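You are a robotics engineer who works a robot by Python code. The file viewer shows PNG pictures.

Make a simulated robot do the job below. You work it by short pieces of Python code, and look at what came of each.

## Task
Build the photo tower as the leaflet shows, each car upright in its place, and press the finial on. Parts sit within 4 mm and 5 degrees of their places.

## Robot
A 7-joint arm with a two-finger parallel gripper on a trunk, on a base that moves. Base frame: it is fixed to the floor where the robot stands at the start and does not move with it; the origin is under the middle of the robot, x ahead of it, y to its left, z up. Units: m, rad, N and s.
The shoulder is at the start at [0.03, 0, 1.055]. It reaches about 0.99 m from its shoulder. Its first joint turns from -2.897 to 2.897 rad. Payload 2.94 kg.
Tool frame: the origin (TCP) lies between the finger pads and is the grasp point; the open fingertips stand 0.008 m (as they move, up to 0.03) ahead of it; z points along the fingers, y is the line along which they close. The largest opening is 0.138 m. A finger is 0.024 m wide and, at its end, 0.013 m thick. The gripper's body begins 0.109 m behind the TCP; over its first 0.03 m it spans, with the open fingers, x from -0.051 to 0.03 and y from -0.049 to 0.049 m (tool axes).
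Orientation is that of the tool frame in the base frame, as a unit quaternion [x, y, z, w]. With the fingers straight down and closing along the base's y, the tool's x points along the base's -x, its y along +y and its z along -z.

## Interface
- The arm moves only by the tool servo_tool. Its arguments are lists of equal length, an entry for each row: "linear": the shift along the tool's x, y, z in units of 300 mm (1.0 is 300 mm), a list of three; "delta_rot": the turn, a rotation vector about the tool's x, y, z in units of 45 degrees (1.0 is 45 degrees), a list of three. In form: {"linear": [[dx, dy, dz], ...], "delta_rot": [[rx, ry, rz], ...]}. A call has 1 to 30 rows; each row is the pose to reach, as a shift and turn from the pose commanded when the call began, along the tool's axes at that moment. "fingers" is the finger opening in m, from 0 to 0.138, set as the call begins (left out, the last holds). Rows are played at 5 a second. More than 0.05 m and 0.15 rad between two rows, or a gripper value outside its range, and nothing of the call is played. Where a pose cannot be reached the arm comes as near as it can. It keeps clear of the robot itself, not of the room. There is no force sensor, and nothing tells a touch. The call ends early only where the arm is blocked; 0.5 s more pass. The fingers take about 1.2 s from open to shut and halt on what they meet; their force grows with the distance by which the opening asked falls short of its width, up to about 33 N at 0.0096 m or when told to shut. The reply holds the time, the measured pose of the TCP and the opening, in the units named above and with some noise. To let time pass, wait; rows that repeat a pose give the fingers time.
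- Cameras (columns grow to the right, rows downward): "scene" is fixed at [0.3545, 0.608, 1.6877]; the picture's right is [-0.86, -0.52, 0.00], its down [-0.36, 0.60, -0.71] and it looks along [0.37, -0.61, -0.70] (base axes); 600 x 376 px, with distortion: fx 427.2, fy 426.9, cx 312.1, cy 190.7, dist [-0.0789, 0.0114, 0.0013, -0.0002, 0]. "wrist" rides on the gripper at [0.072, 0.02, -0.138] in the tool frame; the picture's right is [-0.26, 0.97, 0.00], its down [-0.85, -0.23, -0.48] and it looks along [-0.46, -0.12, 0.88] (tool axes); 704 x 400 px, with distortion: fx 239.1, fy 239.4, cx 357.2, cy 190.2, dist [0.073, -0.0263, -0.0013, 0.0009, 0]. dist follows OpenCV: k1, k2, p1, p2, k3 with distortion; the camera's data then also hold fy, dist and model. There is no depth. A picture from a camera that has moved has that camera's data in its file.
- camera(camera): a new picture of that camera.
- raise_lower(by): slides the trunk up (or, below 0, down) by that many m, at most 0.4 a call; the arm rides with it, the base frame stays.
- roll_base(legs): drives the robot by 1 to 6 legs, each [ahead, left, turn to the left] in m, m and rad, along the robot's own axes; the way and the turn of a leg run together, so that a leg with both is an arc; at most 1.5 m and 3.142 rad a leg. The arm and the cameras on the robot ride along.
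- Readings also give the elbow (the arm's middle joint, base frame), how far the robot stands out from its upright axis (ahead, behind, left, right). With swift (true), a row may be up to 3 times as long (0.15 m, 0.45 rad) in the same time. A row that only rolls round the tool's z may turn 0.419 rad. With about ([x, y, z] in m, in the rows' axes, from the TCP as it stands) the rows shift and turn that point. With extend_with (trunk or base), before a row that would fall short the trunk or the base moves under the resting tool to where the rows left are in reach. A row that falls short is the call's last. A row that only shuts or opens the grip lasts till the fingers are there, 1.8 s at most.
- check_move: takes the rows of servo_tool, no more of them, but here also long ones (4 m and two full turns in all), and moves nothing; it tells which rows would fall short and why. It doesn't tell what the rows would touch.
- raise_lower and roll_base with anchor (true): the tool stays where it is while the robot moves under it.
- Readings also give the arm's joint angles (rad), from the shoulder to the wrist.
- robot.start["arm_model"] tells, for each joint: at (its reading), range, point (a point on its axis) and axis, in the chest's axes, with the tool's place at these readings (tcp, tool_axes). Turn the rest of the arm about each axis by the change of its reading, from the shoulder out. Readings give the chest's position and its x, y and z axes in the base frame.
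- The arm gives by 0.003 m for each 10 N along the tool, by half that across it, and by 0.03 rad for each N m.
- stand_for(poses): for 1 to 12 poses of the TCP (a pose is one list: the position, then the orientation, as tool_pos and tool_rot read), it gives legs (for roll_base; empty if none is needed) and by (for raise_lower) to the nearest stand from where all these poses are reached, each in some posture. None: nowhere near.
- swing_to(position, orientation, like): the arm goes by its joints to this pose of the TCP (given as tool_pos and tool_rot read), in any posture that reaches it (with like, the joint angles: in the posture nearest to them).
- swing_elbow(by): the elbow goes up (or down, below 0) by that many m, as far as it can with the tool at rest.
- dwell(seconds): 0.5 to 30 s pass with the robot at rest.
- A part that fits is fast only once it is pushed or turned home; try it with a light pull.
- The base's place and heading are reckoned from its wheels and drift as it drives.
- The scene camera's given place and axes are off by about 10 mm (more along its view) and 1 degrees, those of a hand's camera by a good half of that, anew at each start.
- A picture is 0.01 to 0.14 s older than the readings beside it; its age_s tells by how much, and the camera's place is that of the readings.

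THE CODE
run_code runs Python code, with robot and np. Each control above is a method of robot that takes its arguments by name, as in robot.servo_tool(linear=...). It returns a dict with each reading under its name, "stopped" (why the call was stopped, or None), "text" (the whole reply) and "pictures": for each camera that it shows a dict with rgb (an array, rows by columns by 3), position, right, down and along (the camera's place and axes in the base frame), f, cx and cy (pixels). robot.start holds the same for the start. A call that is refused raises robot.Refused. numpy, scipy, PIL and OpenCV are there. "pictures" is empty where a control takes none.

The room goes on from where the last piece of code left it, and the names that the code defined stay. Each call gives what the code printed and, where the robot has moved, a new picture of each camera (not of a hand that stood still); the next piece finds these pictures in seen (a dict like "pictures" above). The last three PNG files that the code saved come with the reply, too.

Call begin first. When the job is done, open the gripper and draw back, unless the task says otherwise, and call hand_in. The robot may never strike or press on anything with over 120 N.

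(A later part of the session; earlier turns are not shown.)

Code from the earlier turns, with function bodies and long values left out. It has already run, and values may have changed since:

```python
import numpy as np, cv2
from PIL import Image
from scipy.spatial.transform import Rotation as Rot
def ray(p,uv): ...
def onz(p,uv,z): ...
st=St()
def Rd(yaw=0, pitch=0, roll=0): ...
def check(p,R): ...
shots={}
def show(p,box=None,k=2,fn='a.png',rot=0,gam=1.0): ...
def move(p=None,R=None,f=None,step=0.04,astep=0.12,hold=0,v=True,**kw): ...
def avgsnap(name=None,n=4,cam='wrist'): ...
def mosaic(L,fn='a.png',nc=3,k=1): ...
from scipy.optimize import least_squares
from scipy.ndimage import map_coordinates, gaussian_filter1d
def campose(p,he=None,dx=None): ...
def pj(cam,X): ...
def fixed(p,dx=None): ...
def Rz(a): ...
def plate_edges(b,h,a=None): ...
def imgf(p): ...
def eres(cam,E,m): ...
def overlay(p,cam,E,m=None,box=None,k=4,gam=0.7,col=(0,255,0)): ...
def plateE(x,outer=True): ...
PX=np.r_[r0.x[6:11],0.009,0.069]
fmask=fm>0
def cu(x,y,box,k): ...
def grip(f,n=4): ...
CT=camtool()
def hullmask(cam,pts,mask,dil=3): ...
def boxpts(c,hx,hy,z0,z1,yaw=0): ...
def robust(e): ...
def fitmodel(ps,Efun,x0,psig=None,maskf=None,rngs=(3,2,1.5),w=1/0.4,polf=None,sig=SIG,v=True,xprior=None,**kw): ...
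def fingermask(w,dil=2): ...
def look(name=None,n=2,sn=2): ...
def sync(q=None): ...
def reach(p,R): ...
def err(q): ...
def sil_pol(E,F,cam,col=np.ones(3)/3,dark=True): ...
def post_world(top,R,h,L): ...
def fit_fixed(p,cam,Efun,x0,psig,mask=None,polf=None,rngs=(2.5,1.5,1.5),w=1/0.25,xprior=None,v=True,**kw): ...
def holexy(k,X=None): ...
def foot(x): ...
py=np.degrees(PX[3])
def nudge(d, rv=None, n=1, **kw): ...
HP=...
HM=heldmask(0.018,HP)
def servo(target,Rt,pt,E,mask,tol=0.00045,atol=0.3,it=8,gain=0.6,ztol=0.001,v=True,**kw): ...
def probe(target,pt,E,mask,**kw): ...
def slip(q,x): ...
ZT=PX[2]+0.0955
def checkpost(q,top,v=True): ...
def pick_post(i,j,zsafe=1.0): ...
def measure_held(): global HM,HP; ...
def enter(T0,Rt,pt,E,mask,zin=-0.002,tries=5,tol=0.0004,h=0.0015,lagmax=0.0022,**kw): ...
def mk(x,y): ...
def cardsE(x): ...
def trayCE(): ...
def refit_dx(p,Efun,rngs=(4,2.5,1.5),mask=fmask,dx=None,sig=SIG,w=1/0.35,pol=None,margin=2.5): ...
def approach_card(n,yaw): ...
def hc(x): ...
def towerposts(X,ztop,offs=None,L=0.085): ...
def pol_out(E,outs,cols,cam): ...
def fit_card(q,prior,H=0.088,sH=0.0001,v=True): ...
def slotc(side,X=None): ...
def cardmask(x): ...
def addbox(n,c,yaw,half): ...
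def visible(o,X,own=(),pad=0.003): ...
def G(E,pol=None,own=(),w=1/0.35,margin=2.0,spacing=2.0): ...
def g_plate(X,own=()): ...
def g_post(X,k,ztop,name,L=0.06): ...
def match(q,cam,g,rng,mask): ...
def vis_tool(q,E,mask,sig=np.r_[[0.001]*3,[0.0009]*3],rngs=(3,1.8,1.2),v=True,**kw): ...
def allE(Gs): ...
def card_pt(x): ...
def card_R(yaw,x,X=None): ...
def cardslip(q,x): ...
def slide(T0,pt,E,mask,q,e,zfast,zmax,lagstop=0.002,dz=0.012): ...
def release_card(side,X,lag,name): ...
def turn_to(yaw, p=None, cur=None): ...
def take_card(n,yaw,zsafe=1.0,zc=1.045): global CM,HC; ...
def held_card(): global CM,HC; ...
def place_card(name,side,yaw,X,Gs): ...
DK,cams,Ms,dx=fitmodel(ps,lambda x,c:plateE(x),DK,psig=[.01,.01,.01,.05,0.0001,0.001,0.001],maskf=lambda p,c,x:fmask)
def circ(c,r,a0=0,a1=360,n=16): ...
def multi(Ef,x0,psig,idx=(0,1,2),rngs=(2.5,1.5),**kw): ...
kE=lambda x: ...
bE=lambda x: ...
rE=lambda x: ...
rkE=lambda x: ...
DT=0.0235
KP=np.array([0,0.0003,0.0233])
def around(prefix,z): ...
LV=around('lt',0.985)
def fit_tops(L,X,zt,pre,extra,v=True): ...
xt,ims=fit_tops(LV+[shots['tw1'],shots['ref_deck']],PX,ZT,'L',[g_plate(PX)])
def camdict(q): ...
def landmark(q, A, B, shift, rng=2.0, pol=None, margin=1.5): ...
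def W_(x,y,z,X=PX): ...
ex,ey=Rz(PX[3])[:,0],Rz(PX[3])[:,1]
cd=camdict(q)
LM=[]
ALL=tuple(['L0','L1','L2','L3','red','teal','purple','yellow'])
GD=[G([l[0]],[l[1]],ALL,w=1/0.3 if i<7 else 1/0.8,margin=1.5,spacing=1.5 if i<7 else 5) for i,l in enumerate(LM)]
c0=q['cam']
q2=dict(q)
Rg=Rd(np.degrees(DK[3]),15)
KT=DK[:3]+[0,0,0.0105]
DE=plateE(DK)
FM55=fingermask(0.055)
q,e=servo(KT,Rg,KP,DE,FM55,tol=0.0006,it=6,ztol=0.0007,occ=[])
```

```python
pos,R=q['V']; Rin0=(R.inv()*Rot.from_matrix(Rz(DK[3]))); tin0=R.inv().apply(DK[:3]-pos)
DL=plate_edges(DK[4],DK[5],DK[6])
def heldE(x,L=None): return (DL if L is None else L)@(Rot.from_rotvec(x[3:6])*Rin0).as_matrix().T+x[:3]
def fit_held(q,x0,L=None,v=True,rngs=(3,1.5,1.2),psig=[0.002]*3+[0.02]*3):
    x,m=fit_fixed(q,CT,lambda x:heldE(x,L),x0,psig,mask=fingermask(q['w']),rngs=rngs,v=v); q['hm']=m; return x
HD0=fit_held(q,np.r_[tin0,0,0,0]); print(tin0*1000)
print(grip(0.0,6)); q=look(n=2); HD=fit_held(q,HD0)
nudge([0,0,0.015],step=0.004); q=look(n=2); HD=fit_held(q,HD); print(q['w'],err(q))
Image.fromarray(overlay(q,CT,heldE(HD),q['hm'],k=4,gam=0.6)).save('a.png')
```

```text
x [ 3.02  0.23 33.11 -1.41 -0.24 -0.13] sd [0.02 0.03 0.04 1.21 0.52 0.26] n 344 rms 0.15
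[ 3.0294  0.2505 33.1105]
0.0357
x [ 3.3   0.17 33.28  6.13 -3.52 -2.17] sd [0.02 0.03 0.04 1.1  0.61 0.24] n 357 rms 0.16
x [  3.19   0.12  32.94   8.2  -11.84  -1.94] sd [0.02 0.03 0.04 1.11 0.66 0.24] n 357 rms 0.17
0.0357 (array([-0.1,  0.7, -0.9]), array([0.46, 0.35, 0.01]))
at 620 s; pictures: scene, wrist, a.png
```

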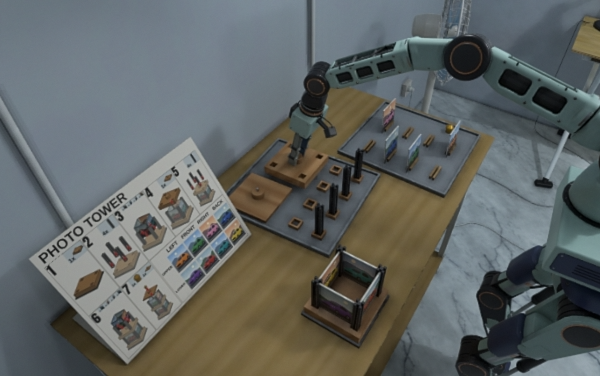

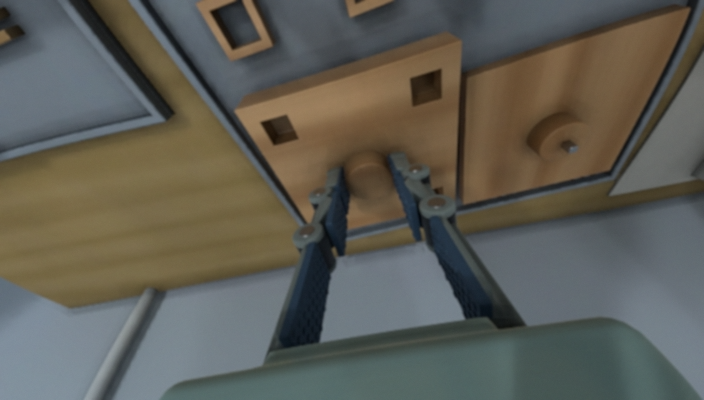

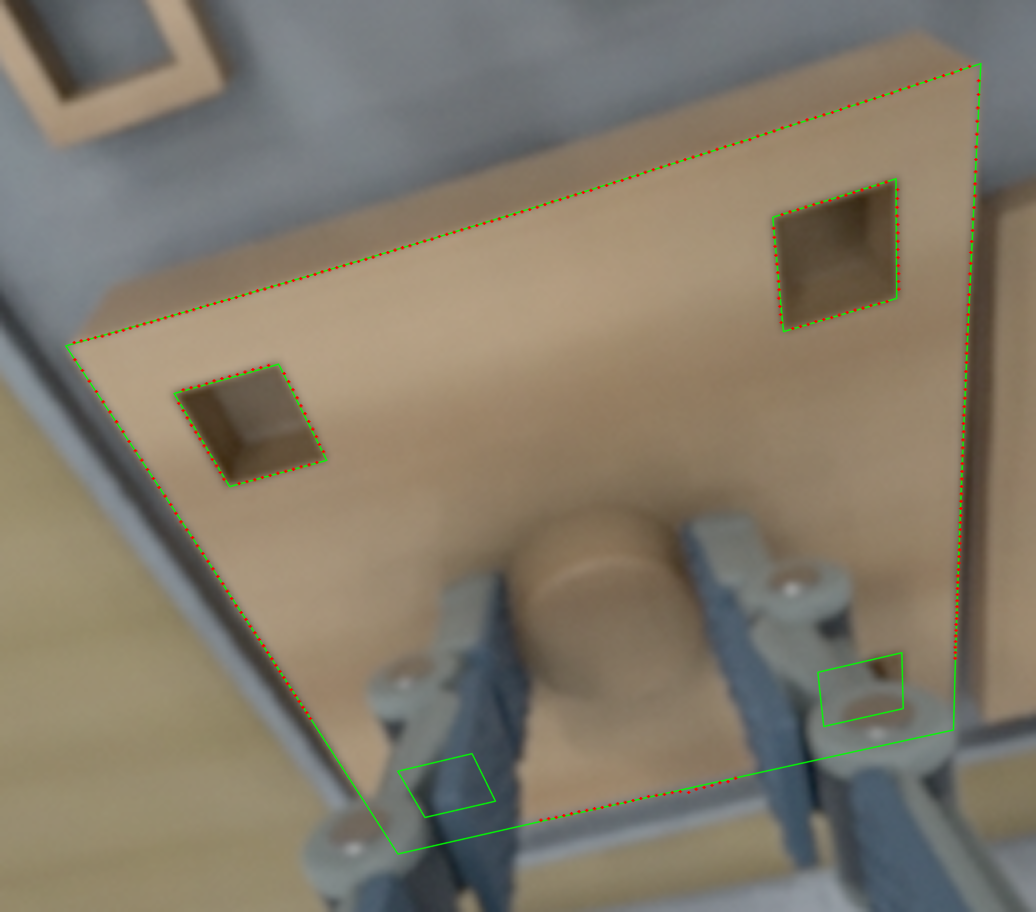

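```python
nudge([0,0,0.135],step=0.015); q=sync(); HD=fit_held(q,HD)
def part_R(x,yaw): return Rot.from_matrix(Rz(yaw))*(Rot.from_rotvec(x[3:6])*Rin0).inv()
def part_pt(x,t): return x[:3]+(Rot.from_rotvec(x[3:6])*Rin0).apply([0,0,-t])
def partmask(x,t,w):
    P_=boxpts([0,0],0.0705,0.0705,-t,0)@(Rot.from_rotvec(x[3:6])*Rin0).as_matrix().T+x[:3]
    return hullmask(CT,P_,fingermask(w),3)
T0=np.r_[PX[:2]+[0.00013,0.00039],ZT]
Rt=part_R(HD,PX[3]); pt=part_pt(HD,DT)
move(T0+[0,0,0.026]-Rt.apply(pt),Rt,step=0.02,v=False); q=sync(look(n=2)); HD=fit_held(q,HD); DM=partmask(HD,DT,0.036)
Rt=part_R(HD,PX[3]); pt=part_pt(HD,DT)
move(T0+[0,0,0.010]-Rt.apply(pt),Rt,step=0.01,v=False)
q,e=servo(T0+[0,0,0.005],Rt,pt,GD,DM,tol=0.0006,it=5,ztol=0.0015,atol=0.2); HD=fit_held(q,HD)
Image.fromarray(overlay(q,q['cam'],allE(GD),q['m'],box=(200,0,520,200),k=5,gam=0.6)).save('a.png')
sc=avgsnap('s_d',4,'scene'); show(sc,(290,220,410,350),k=9,fn='b.png',gam=0.6)
```

```text
x [ 3.31  0.12 33.59  7.84 -4.34 -1.88] sd [0.02 0.03 0.04 1.11 0.6  0.25] n 355 rms 0.20
x [ 3.05  0.02 33.67  9.25 -9.29 -1.97] sd [0.02 0.03 0.04 1.11 0.64 0.27] n 354 rms 0.28
   vis [(81, 0.08), (63, 0.33), (17, 0.17), (9, 0.16), (9, 0.08), (10, 0.14), (9, 0.18), (31, 0.23), (20, 0.08)] dx [-0.3  0.8 -0.   0.7 -0.2  0.2]
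  it 0 miss [-0.97  0.04  6.23] [ 0.05 -0.26 -0.2 ]
  it 1 miss [-1.06 -0.13 -0.69] [-0.14  0.22 -0.22]
  it 2 miss [-0.82  0.03 -0.97] [-0.2   0.24  0.28]
  it 3 miss [0.52 0.71 0.16] [ 0.08 -0.11  0.28]
  it 4 miss [0.08 0.33 0.56] [ 0.03 -0.04 -0.22]
  it 5 miss [ 0.23  0.47 -0.68] [-0.   -0.09 -0.22]
x [ 3.08  0.04 33.73  9.34 -7.3  -2.3 ] sd [0.02 0.03 0.04 1.12 0.82 0.27] n 337 rms 0.29
at 635 s; pictures: scene, wrist, a.png, b.png
```

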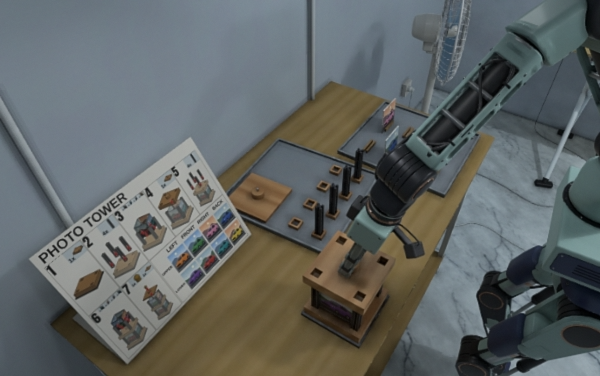

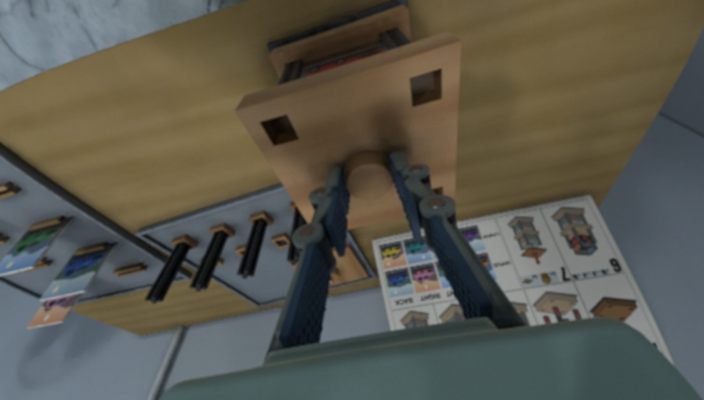

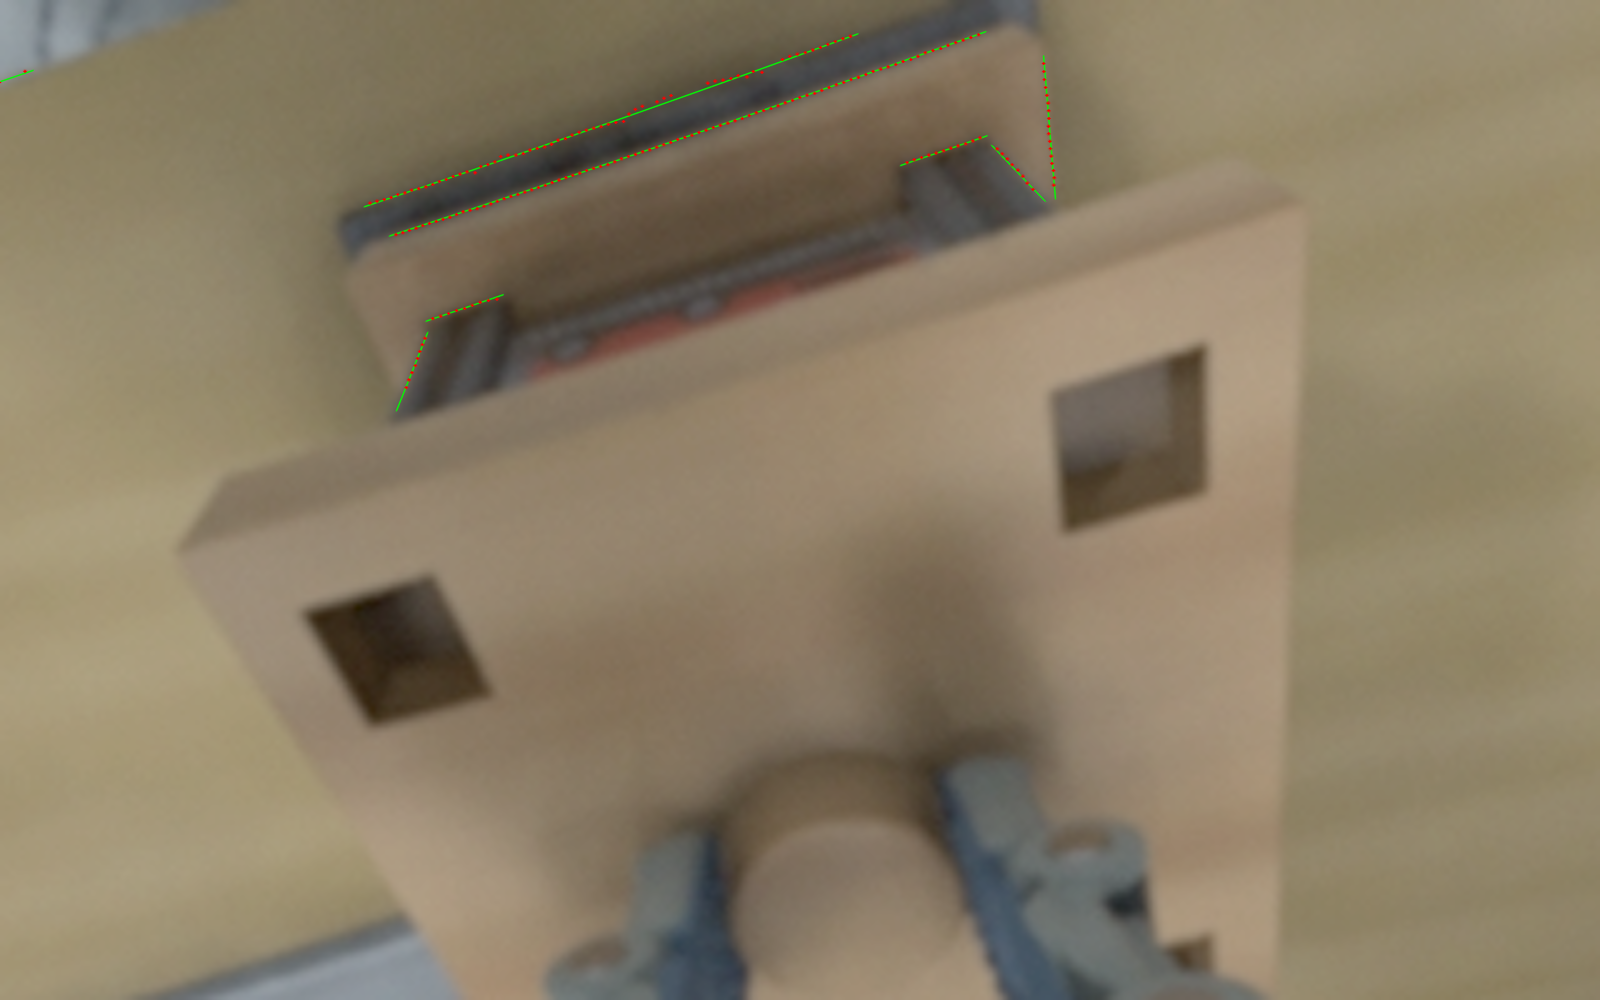

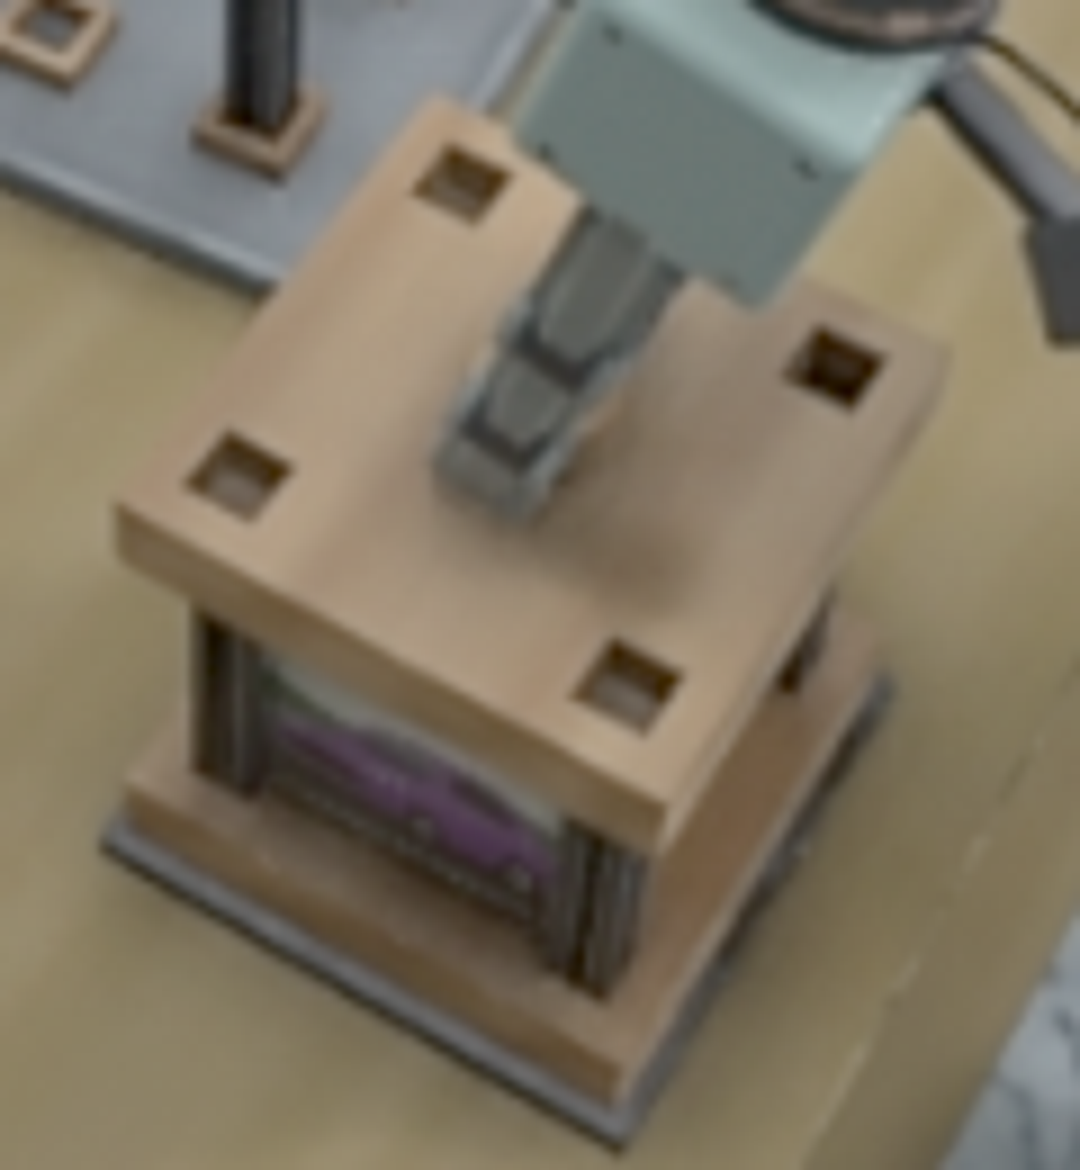

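```python
def probe_part(T0,yaw,t,Gs,mask,L=None,v=True):
    global HD
    q=look(n=2); pos,R=vis_tool(q,Gs,mask,v=False); HD=fit_held(q,HD,L,v=False,rngs=(2,1.2))
    e=pos+R.apply(part_pt(HD,t))-T0; a=(R*Rot.from_rotvec(HD[3:6])*Rin0*Rot.from_matrix(Rz(yaw)).inv()).as_rotvec(); lag=pos-st.p
    if v: print('  at',np.round(e*1000,2),'ang',np.round(np.degrees(a),2),'lag',np.round(lag*1000,2),'inhand',np.round(HD*1000,1))
    return q,e,a,lag
q,e,a,lag=probe_part(T0,PX[3],DT,GD,DM); st.p,st.R=q['V']
for i in range(9):
    nudge([*(-0.5*e[:2]),-0.0015]); q,e,a,lag=probe_part(T0,PX[3],DT,GD,DM)
    if lag[2]>0.002 or np.degrees(np.abs(a[:2]).max())>1.2: break
```

```text
at [0.3  0.48 4.39] ang [-0.03 -0.02 -0.22] lag [0.1  0.01 0.13] inhand [ 3.1  0.  33.7  9.6 -8.3 -2.1]
  at [-0.07  0.16  2.98] ang [ 0.04  0.07 -0.21] lag [-0.17 -0.14  0.15] inhand [ 3.1  0.  33.8  9.5 -7.  -2.2]
  at [0.06 0.43 0.9 ] ang [-0.01  0.06 -0.2 ] lag [-0.09  0.28 -0.41] inhand [ 3.1  0.  33.8  9.1 -6.5 -2. ]
  at [ 0.39  0.39 -0.38] ang [ 0.06  0.1  -0.21] lag [ 0.3   0.38 -0.2 ] inhand [ 3.1  0.  33.8  9.2 -6.  -2.3]
  at [ 0.55  0.59 -1.52] ang [ 0.02  0.06 -0.24] lag [0.63 0.82 0.16] inhand [ 3.1  0.  33.8  9.3 -6.1 -2. ]
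  at [-0.09  0.15 -2.54] ang [ 0.03  0.11 -0.2 ] lag [0.29 0.65 0.65] inhand [ 3.1  0.  33.8  9.3 -5.9 -2.2]
  at [ 0.22  0.23 -3.33] ang [-0.01 -0.03 -0.18] lag [0.5  0.88 1.36] inhand [ 3.1  0.  33.8  9.  -8.4 -2.1]
  at [ 0.12 -0.89 -3.88] ang [-0.1  -0.05 -0.18] lag [ 0.45 -0.08  2.32] inhand [ 3.1  0.  33.8  9.4 -7.6 -2.2]
at 642 s; pictures: scene, wrist
```

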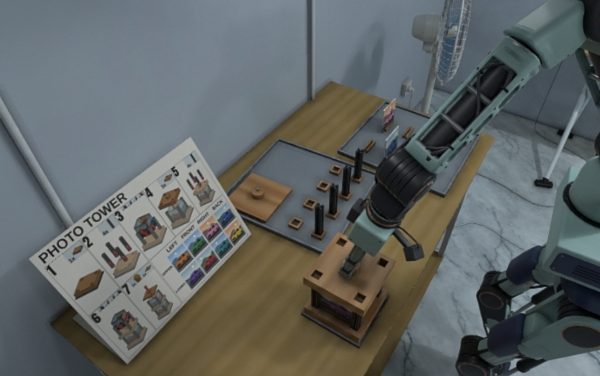

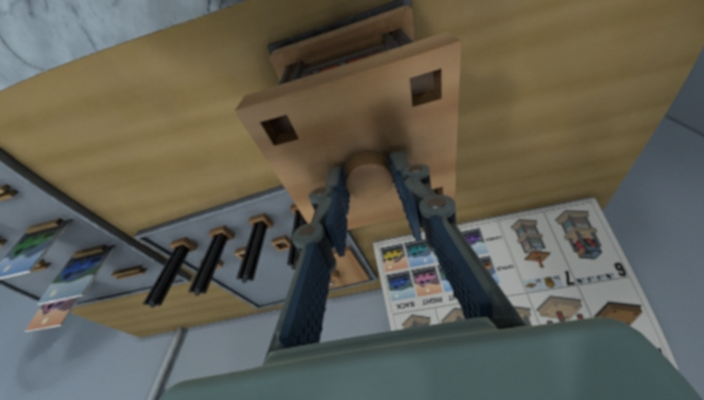

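```python
for i in range(3):
    nudge([0,0,-0.0013]); q,e,a,lag=probe_part(T0,PX[3],DT,GD,DM)
    if lag[2]>0.0048 or np.degrees(np.abs(a[:2]).max())>1.2: break
```

```text
at [ 0.21 -0.46 -4.  ] ang [-0.07 -0.03 -0.18] lag [0.54 0.33 3.46] inhand [ 3.1  0.  33.8  9.4 -6.2 -2.3]
  at [ 0.33 -0.29 -4.13] ang [-0.04  0.01 -0.16] lag [0.62 0.46 4.64] inhand [ 3.1  0.  33.8  9.4 -4.  -2.6]
  at [ 0.39 -0.03 -3.67] ang [-0.03 -0.   -0.16] lag [0.65 0.73 6.39] inhand [ 3.1  0.  33.8  9.3 -3.2 -2.3]
at 645 s; pictures: scene, wrist
```

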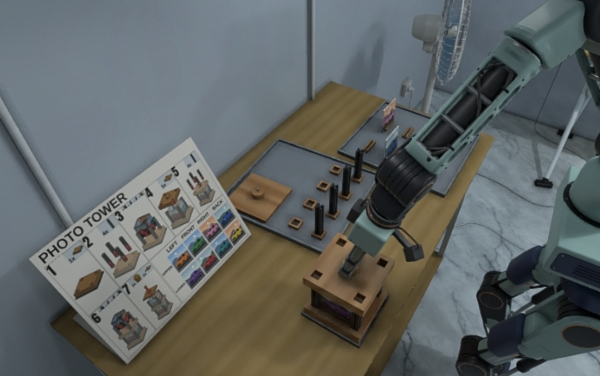

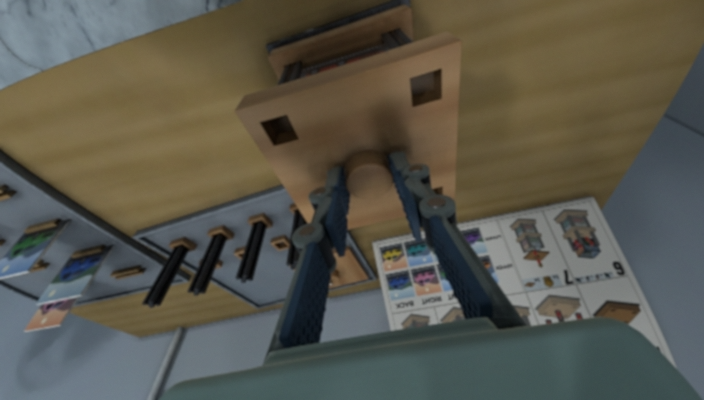

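```python
nudge([0,0,0.0052]); q,e,a,lag=probe_part(T0,PX[3],DT,GD,DM)
grip(0.06,4); nudge([0,0,0.04],step=0.02); grip(0.138,4); q=sync(look('dk0',3))
DX_=np.r_[PX[:2],ZT+DT-0.004,PX[3],DK[4:]]
move([*PX[:2],1.03],Rd(py),v=False)
LV=around('dk',1.02)
x,cams,Ms,dx=fitmodel(LV+[shots['dk0']],lambda x,c:plate_edges(DK[4],DK[5],DK[6])@(Rot.from_rotvec([x[4],x[5],0]).as_matrix()@Rz(x[3])).T+x[:3],np.r_[DX_[:4],0,0],maskf=lambda p,c,x:fmask)
print(x[:3]-np.r_[PX[:2],ZT],np.degrees(x[3]-PX[3]),np.degrees(x[4:]))
DP=np.r_[x[:4],DK[4:]]
```

```text
at [-0.68 -0.86 -3.99] ang [-0.1  -0.   -0.17] lag [-0.35 -0.06  0.9 ] inhand [ 3.1  0.  33.8  9.6 -5.7 -2.4]
[-0.353, 0.621, 0.482, 1.56, -0.316, 1.037, 0.986] [0.3396, -0.1212, 1.4596]
x [537.9  128.69 947.97 -54.8   -4.42  -2.41] 
sd [0.33 0.33 0.32 0.58 0.92 0.9 ]
  n 378 rms 0.43 [ 0.1  0.1  0.3 -0.   1.4 -0. ]
  n 410 rms 0.43 [ 0.3  0.1  0.2  0.5 -1.   0.3]
  n 386 rms 0.37 [-0.4 -0.6 -0.8 -0.6 -0.8 -0.4]
  n 423 rms 0.34 [-0.1  0.4 -0.2 -0.1 -1.1  0.1]
  n 378 rms 0.43 [ 0.1  0.1  0.3 -0.   1.4 -0. ]
[ 0.0002 -0.0002  0.0195] 0.04206994252284772 [-0.2534 -0.138 ]
at 674 s; pictures: scene, wrist
```

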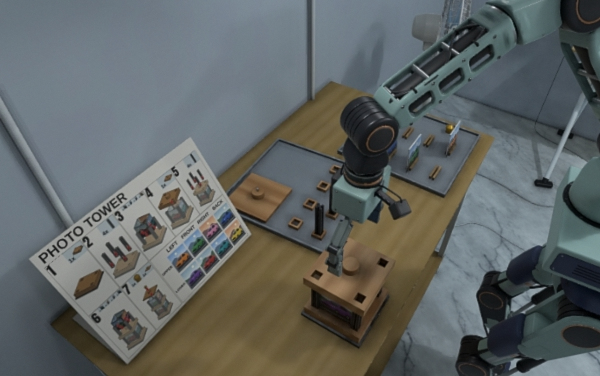

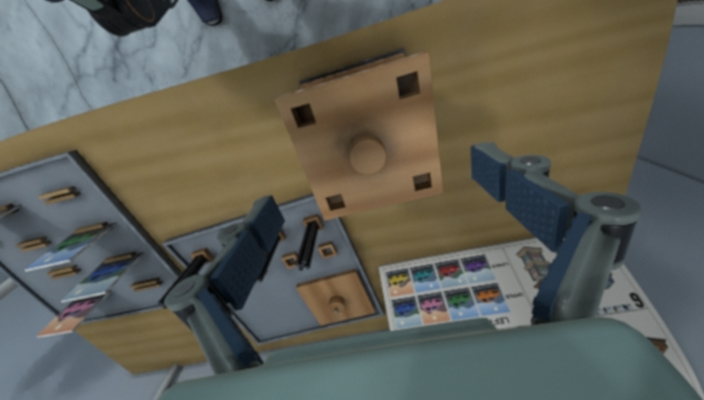

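```python
move([0.44,0.10,1.05],Rd(0,20),v=False)
Rv=Rd(12,55); pv=[0.415,0.11,0.93]
print(check([0.41,0.10,1.0],Rv))
move([0.41,0.10,1.0],Rv); print(st.last['joint angles'],st.last['elbow']); print(check(pv,Rv))
move(pv,Rv,step=0.02); q=look('side0',4); print(st.last['joint angles'],st.last['elbow'])
show(q,(240,20,500,260),k=6,gam=0.6,rot=180)
```

```text
every row is in reach
t=676.5 pos=[0.4095, 0.0978, 0.9992] err_mm=[-0.5 -2.2 -0.8] aerr_deg=[0.03 0.28 0.07] w=0.1381 stop=None
[-1.073, 0.464, 0.251, 2.524, -1.92, 0.991, 2.906] [0.2044, -0.0485, 1.4931]
every row is in reach
t=677.8 pos=[0.4125, 0.1067, 0.9291] err_mm=[-2.5 -3.3 -0.9] aerr_deg=[0.08 0.28 0.22] w=0.1381 stop=None
[-0.894, 0.777, 0.421, 2.447, -2.073, 1.225, 3.012] [0.2826, 0.0036, 1.4201]
at 678 s; pictures: scene, wrist, a.png
```

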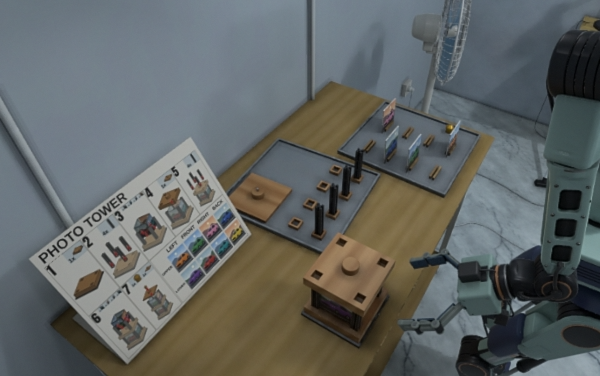

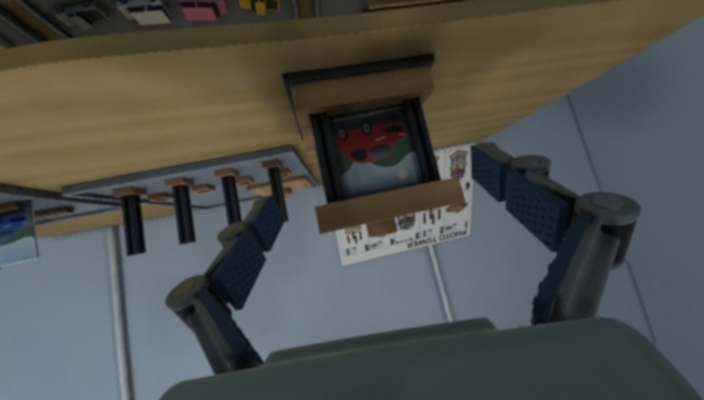

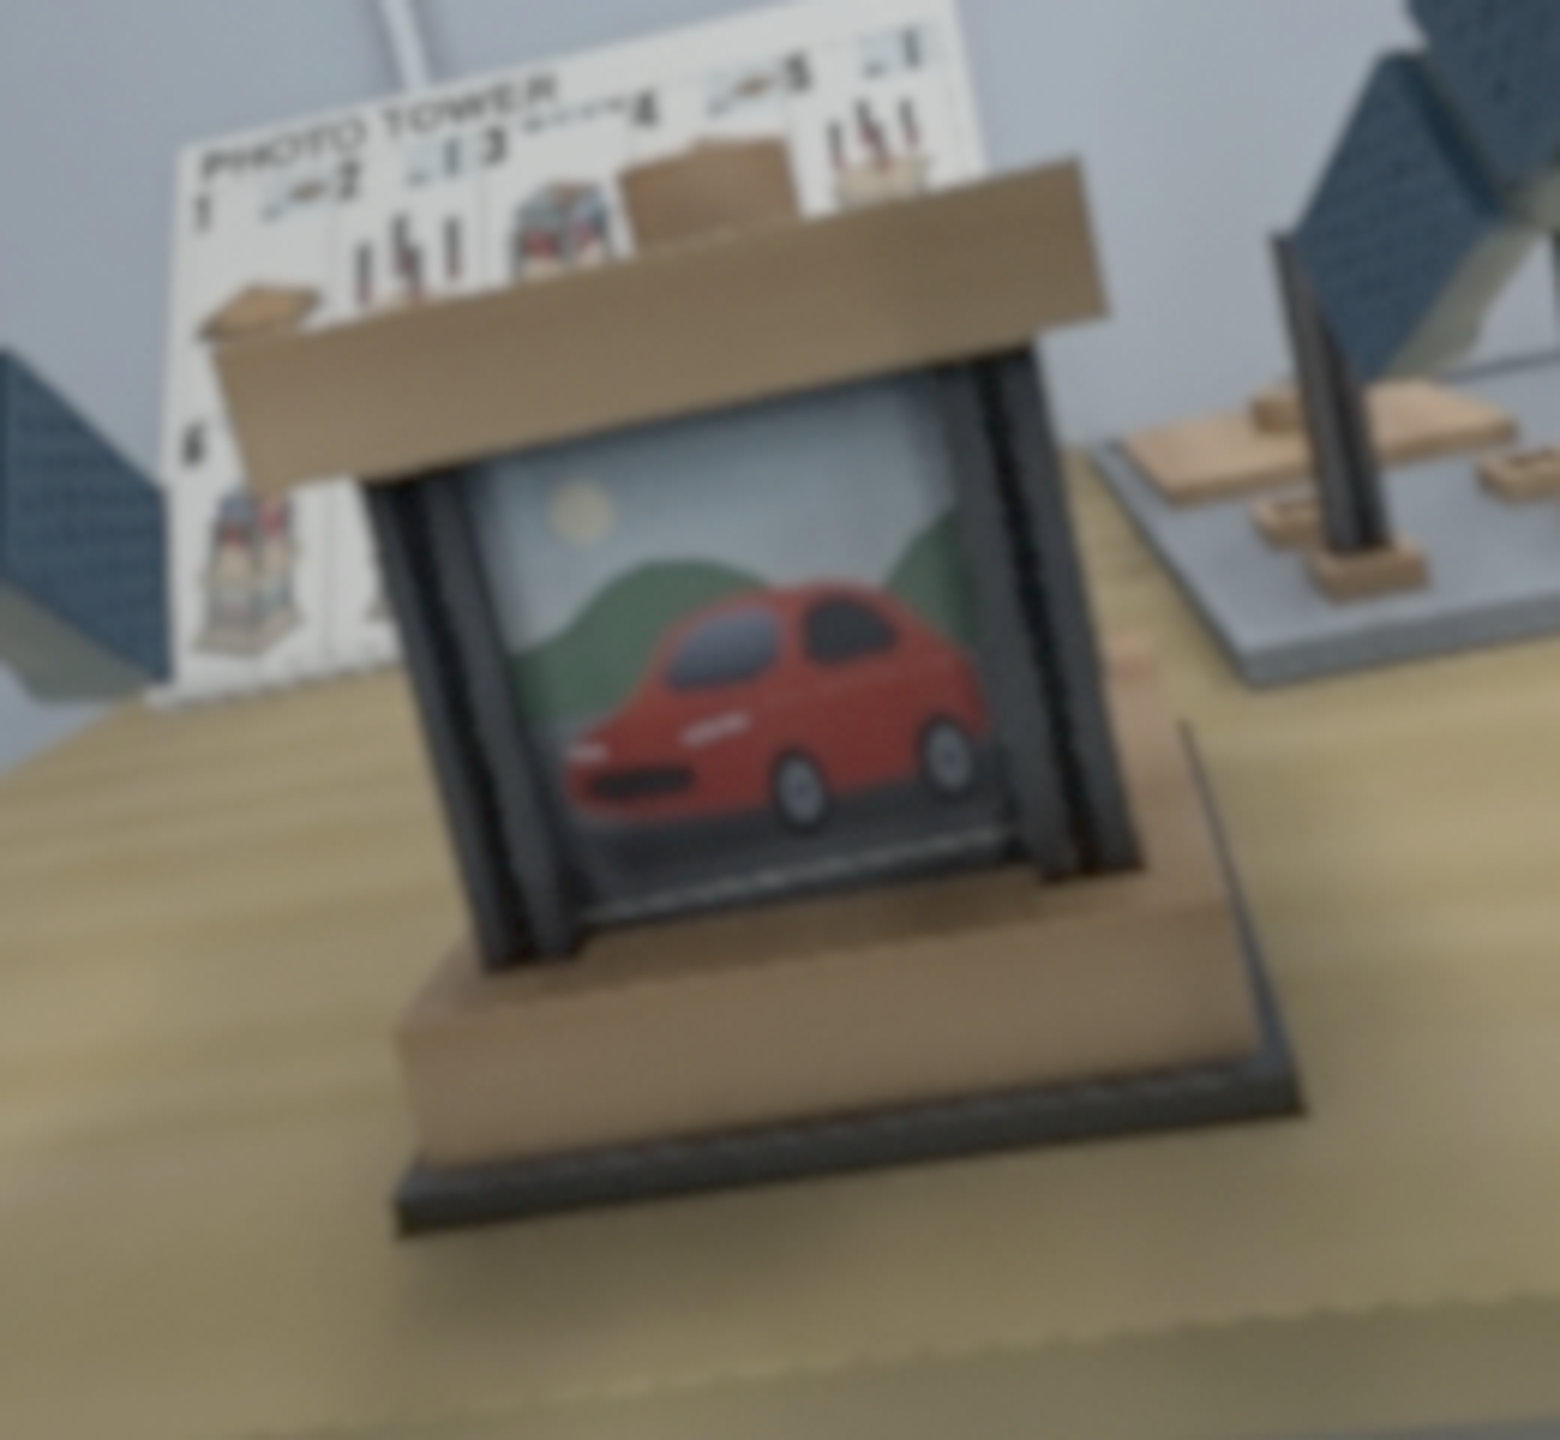

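```python
q=shots['side0']; f_=fixed(q)
def onfront(uv):
    o,d=ray(f_,uv); P0_=W_(-0.07,0,0); X_=o+d*((P0_-o)@ex)/(d@ex); return np.round(np.r_[(X_-P0_)@ey,X_[2]]*1000,1)
for xy in [(212,345),(1081,157),(250,500),(1110,316),(395,1028),(1222,902),(412,1168),(1262,1052)]:
    print(xy,onfront(cu(1559-xy[0],1439-xy[1],(240,20),6)))
move([0.41,0.10,1.0],Rv,step=0.02); move([0.44,0.10,1.05],Rd(0,20)); move([*PX[:2],1.04],Rd(py)); print(st.last['joint angles'],st.last['elbow']); sync()
def deckE(x): return plate_edges(DK[4],DK[5],DK[6])@(Rot.from_rotvec([x[4],x[5],0]).as_matrix()@Rz(x[3])).T+x[:3]
def deckpol(x,cam): return [None]*16+g_plate(np.r_[x[:4],DK[4:]])['pol'](cam)
x,cams,Ms,dx=fitmodel(LV,lambda x,c:deckE(x),np.r_[DP[:4],0,0],maskf=lambda p,c,x:fmask,polf=deckpol)
print(x[:3]-np.r_[PX[:2],ZT],np.degrees(x[3]-PX[3]),np.degrees(x[4:])); DP=np.r_[x[:4],DK[4:]]
mosaic([overlay(LV[i],cams[i],deckE(x),Ms[i],k=4,gam=0.6) for i in (0,2)],nc=2,fn='b.png')
```

```text
(212, 345) [ 67.7 950.6]
(1081, 157) [-70.1 949.5]
(250, 500) [ 68.6 925.4]
(1110, 316) [-69.8 925.9]
(395, 1028) [ 68.3 834.3]
(1222, 902) [-68.7 833.9]
(412, 1168) [ 71.6 809.7]
(1262, 1052) [-70.  809.1]
t=679.5 pos=[0.4099, 0.0978, 0.9984] err_mm=[-0.1 -2.2 -1.6] aerr_deg=[0.08 0.28 0.22] w=0.1381 stop=None
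t=681.2 pos=[0.4389, 0.0983, 1.049] err_mm=[-1.1 -1.7 -1. ] aerr_deg=[0.09 0.19 0.13] w=0.1381 stop=None
t=682.2 pos=[0.5365, 0.1279, 1.0404] err_mm=[-1.2 -1.   0.4] aerr_deg=[-0.1   0.46 -0.03] w=0.1381 stop=None
[-0.222, 0.681, 0.682, 1.543, -0.456, 1.091, 1.079] [0.3581, -0.1415, 1.4494]
x [538.   128.81 948.08 -55.05  -5.77  -0.26] 
sd [0.37 0.37 0.35 0.66 1.02 1.03]
  n 301 rms 0.22 [-0.3  0.1  0.7  0.   1.   0.8]
  n 327 rms 0.42 [ 0.7 -0.2  0.2  0.9 -0.  -1. ]
  n 326 rms 0.25 [-0.1 -0.5 -0.6 -1.   0.   0.5]
  n 334 rms 0.25 [-0.2  0.5 -0.2 -0.1 -1.2 -0.3]
[ 0.0003 -0.0001  0.0196] 0.027724688153831126 [-0.3304 -0.0152]
at 683 s; pictures: scene, wrist, b.png
```

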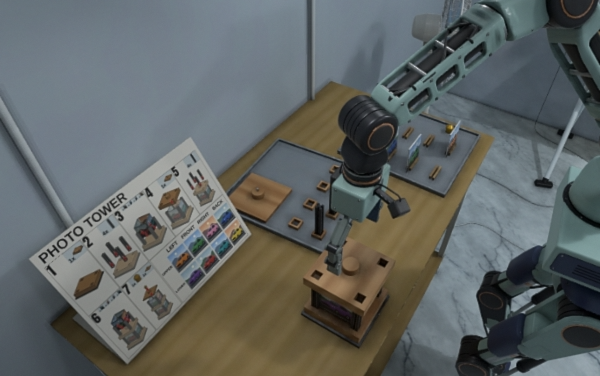

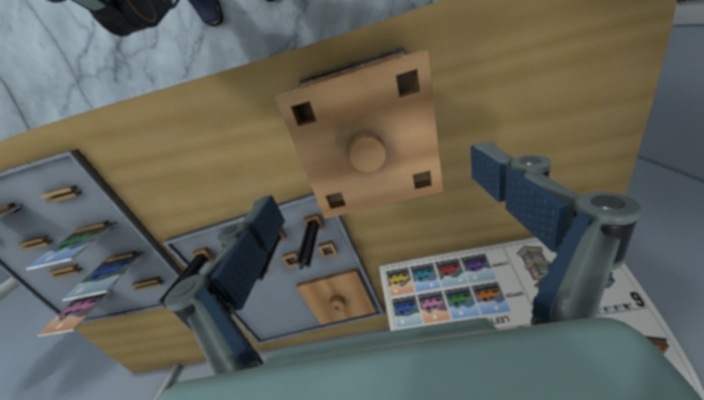

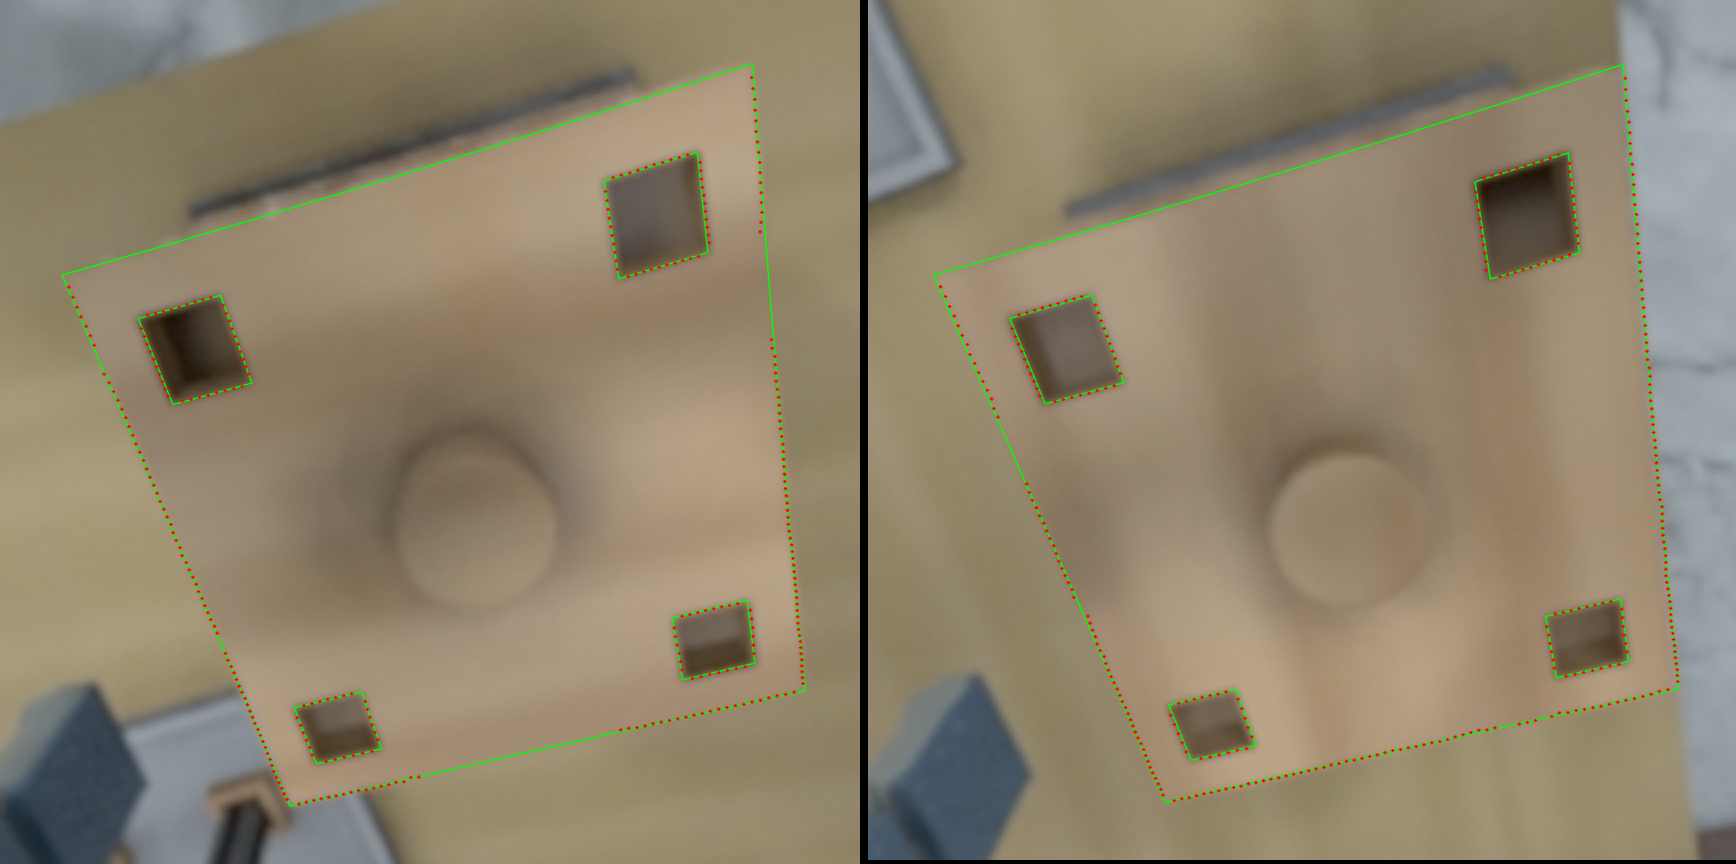

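```python
def deckH(x): return plate_edges(x[6],x[7])@(Rot.from_rotvec([x[4],x[5],0]).as_matrix()@Rz(x[3])).T+x[:3]
x,cams,Ms,dx=fitmodel(LV,lambda x,c:deckH(x),np.r_[DP[:4],0,0,DK[4:6]],psig=[.01]*6+[0.00005,0.001],maskf=lambda p,c,x:fmask,w=1/0.2)
print(np.degrees(x[4:6])); DP=np.r_[x[:4],x[6:8],DK[6]]
for p,cam in zip(LV,cams):
    out=[]
    for k in range(4):
        c=np.r_[holexy(k,DP),DP[2]]; v=Rz(DP[3]).T@(c-cam[0]); ax=np.argmax(np.abs(v[:2])); sg_=np.sign(v[ax])
        if abs(v[ax]/v[2])<0.4: continue
        ds=np.arange(0.006,0.02,0.00025); o=np.zeros(3); o[ax]=sg_*DP[5]
        U=pj(cam,np.array([c+Rz(DP[3])@o-[0,0,d] for d in ds])); b=map_coordinates(imgf(p)[...,2],[U[:,1],U[:,0]],order=1)
        out.append(float(round(ds[np.argmax(gaussian_filter1d(b,3,order=1,mode='nearest'))]*1000,1)))
    print(out)
for k in range(4): print([round(reach([*holexy(k,DP),z],Rd(0)),3) for z in (1.05,1.08,1.16,1.18)])
```

```text
x [538.07 128.78 948.77 -55.76  -1.87  -0.69  49.39   9.21] 
sd [0.37 0.37 0.41 0.63 0.99 0.97 0.05 0.01]
  n 131 rms 0.11 [-0.5  0.2  0.6 -0.4 -1.  -0.1]
  n 132 rms 0.21 [ 0.5 -0.  -0.1 -0.2 -0.  -0.4]
  n 130 rms 0.12 [ 0.  -0.6 -0.2  0.   1.3  0.3]
  n 132 rms 0.17 [-0.1  0.4 -0.3  0.6 -0.4  0.2]
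[-0.107  -0.0395]
[15.0, 14.8]
[8.3, 15.0]
[14.8, 15.3]
[15.5, 14.3]
[0.491, 0.501, 0.532, 0.542]
[0.561, 0.569, 0.597, 0.606]
[0.627, 0.634, 0.659, 0.667]
[0.565, 0.573, 0.601, 0.61]
at 683 s; pictures: none, as the robot has not moved
```

```python
addbox('knob',[*DP[:2],DP[2]+0.008],DP[3],[0.018,0.018,0.008]); addbox('deck',[*DP[:2],DP[2]-0.012],DP[3],[0.07,0.07,0.012])
ZU=DP[2]+0.095
GU=[G(plateE(DP)[:16],None,('deck',),w=1/0.25),g_plate(DP,('deck',))]; GU[1]['w']=1/0.5
def insert_up(k):
    X=DP; E=GU; depth=0.0145
    Rt=Rd(np.degrees(X[3])); T0=np.r_[holexy(k,X)+[0.0002,0],X[2]]
    move([*holexy(k,X),1.165],Rt,v=False); move([*holexy(k,X),1.09],Rt,v=False,step=0.025)
    q=look(n=1); st.p,st.R=vis_tool(q,E,HM)
    move(T0+[0,0,0.012]-Rt.apply(foot(HP)),Rt,v=False)
    q,e=servo(T0+[0,0,0.005],Rt,foot(HP),E,HM,tol=0.001,it=3,ztol=0.003)
    Image.fromarray(overlay(q,q['cam'],allE(E),q['m'],k=4,gam=0.6)).save('a.png')
    q,e=enter(T0,Rt,foot(HP),E,HM)
    for i in range(14):
        nudge([*(-0.3*np.clip(e[:2],-0.001,0.001)),-0.003 if e[2]>-0.010 else -0.002]); q,e=probe(T0,foot(HP),E,HM); lag=(q['V'][0]-st.p)[2]
        if lag>0.0025: break
    sl=slip(q,HP); print('slip',sl)
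    assert e[2]<-depth+0.0015 and abs(sl)<1, 'not home'
    nudge([0,0,lag-0.0008]); q,e=probe(T0,foot(HP),E,HM)
    grip(0.045,4); nudge([0,0,0.055],step=0.02); q=look(n=2)
    addbox('U%d'%k,[*holexy(k,X),(X[2]+ZU)/2],X[3],[0.0085,0.0085,0.0475])
    st.p,st.R=vis_tool(q,E,fingermask(0.045)); checkpost(q,np.r_[holexy(k,X),ZU])
def fetch_up(j):
    pick_post(0,j,zsafe=1.10)
    move([*st.p[:2],1.165],v=False); move([0.56,-0.10,1.165],Rd(py),v=False); measure_held()
fetch_up(0)
```

```text
post seen off [-0.13  0.41] 69
grasp err (array([-1. ,  1.1, -0.5]), array([-0.39,  0.29,  0.01]))
w 0.0179
x [ -1.37   0.11  -6.69   0.21   1.34   0.4    8.32 110.01] sd [0.31 0.2  0.5  2.15 1.87 2.78 0.05 0.1 ] n 65 rms 0.14
foot [ -1.2189   0.0836 103.3189] prior [-0.9875  0.3    -6.4814]
at 698 s; pictures: scene, wrist, b.png
```

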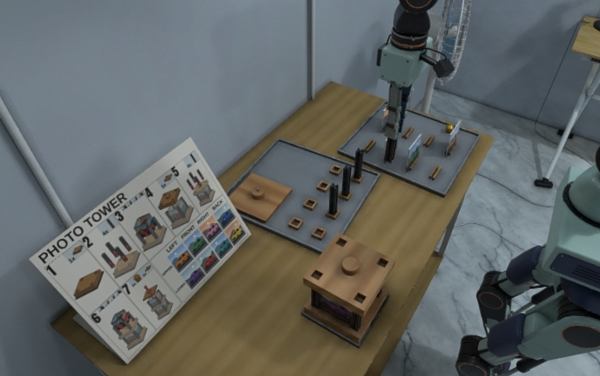

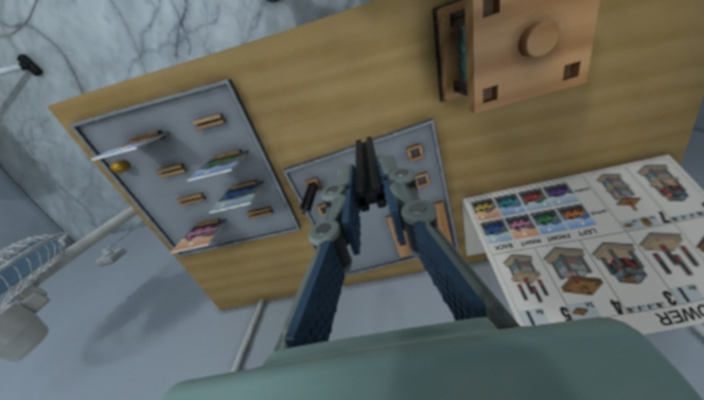

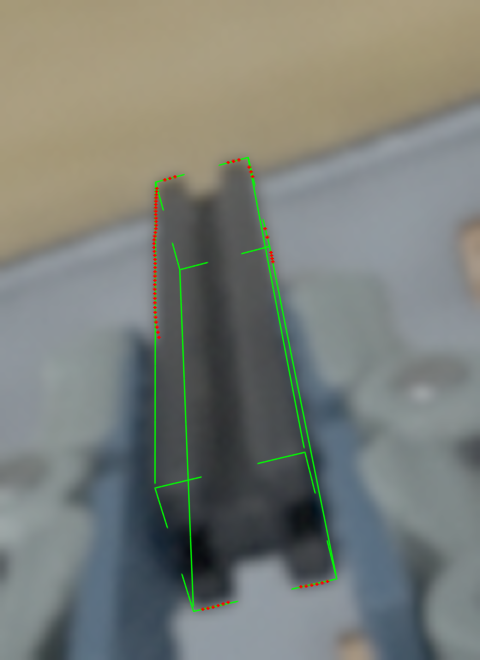

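```python
move([0.50,-0.10,1.165],Rd(py),v=False); measure_held()
def fetch_up(j):
    pick_post(0,j,zsafe=1.10)
    move([*st.p[:2],1.165],v=False); move([0.50,-0.10,1.165],Rd(py),v=False); measure_held()
insert_up(2)
```

```text
x [ -1.41   0.13  -6.82   0.33   2.27   0.04   8.32 110.01] sd [0.32 0.2  0.5  2.12 1.88 2.8  0.05 0.1 ] n 65 rms 0.14
foot [ -1.1612   0.0927 103.1933] prior [-0.9875  0.3    -6.4814]
   vis [(101, 0.22), (217, 0.26)] dx [ 0.   0.4 -0.1  0.   0.  -1.1]
   vis [(112, 0.18), (221, 0.28)] dx [ 0.   0.4  0.7 -0.3  0.2  0.2]
  it 0 miss [ 1.38 -2.03  6.81] [-0.18  0.12  0.14]
  it 1 miss [ 0.7  -0.49 -0.56] [-0.08  0.09  0.15]
   vis [(107, 0.19), (227, 0.26)] dx [0.1 0.3 1.1 0.3 0.4 0.3]
  it 0 miss [ 0.72 -0.45  3.06] [-0.09  0.09  0.16]
  it 1 miss [-0.07 -0.41 -0.29] [-0.12  0.18  0.15]
  it 2 miss [-0.08 -0.32  0.57] [-0.2   0.1   0.18]
  at [-0.08 -0.37  0.39] lag [ 0.02 -0.24 -0.38] [ 0.02  0.03 -0.03] w 0.0179
  at [-0.43  0.07 -0.23] lag [-0.71 -0.28  0.3 ] [ 0.18 -0.15 -0.18] w 0.0179
  at [-0.4   0.12 -3.85] lag [-0.62 -0.05 -2.02] [ 0.11 -0.01 -0.17] w 0.0179
  at [-0.38  0.14 -6.31] lag [-0.85 -0.03 -1.48] [ 0.12 -0.07 -0.18] w 0.0179
  at [-0.38  0.13 -9.13] lag [-0.93  0.09 -1.3 ] [ 0.08 -0.05 -0.15] w 0.0179
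  at [ -0.37   0.1  -12.61] lag [-1.03  0.21 -1.78] [ 0.01 -0.06 -0.17] w 0.0179
  at [ -0.35   0.1  -14.52] lag [-1.07  0.1  -1.69] [ 0.09 -0.03 -0.18] w 0.0179
  at [ -0.33   0.08 -14.66] lag [-1.31  0.05  0.16] [ 0.13 -0.12 -0.19] w 0.0179
  at [ -0.33   0.09 -14.68] lag [-1.43  0.06  2.14] [ 0.14 -0.12 -0.19] w 0.0179
  at [ -0.31   0.11 -14.73] lag [-1.36  0.15  4.09] [ 0.12 -0.05 -0.18] w 0.0179
slip 0.23
  at [ -0.28   0.16 -14.59] lag [-1.34  0.13  0.94] [ 0.15 -0.05 -0.18] w 0.0179
   vis [(92, 0.22), (221, 0.27)] dx [ 1.2 -0.1  0.4 -0.1 -0.3 -2.4]
post top off [0.33 0.16 0.16] tilt [-0.06 -0.25] yaw -0.06 68
at 722 s; pictures: scene, wrist, b.png, a.png
```

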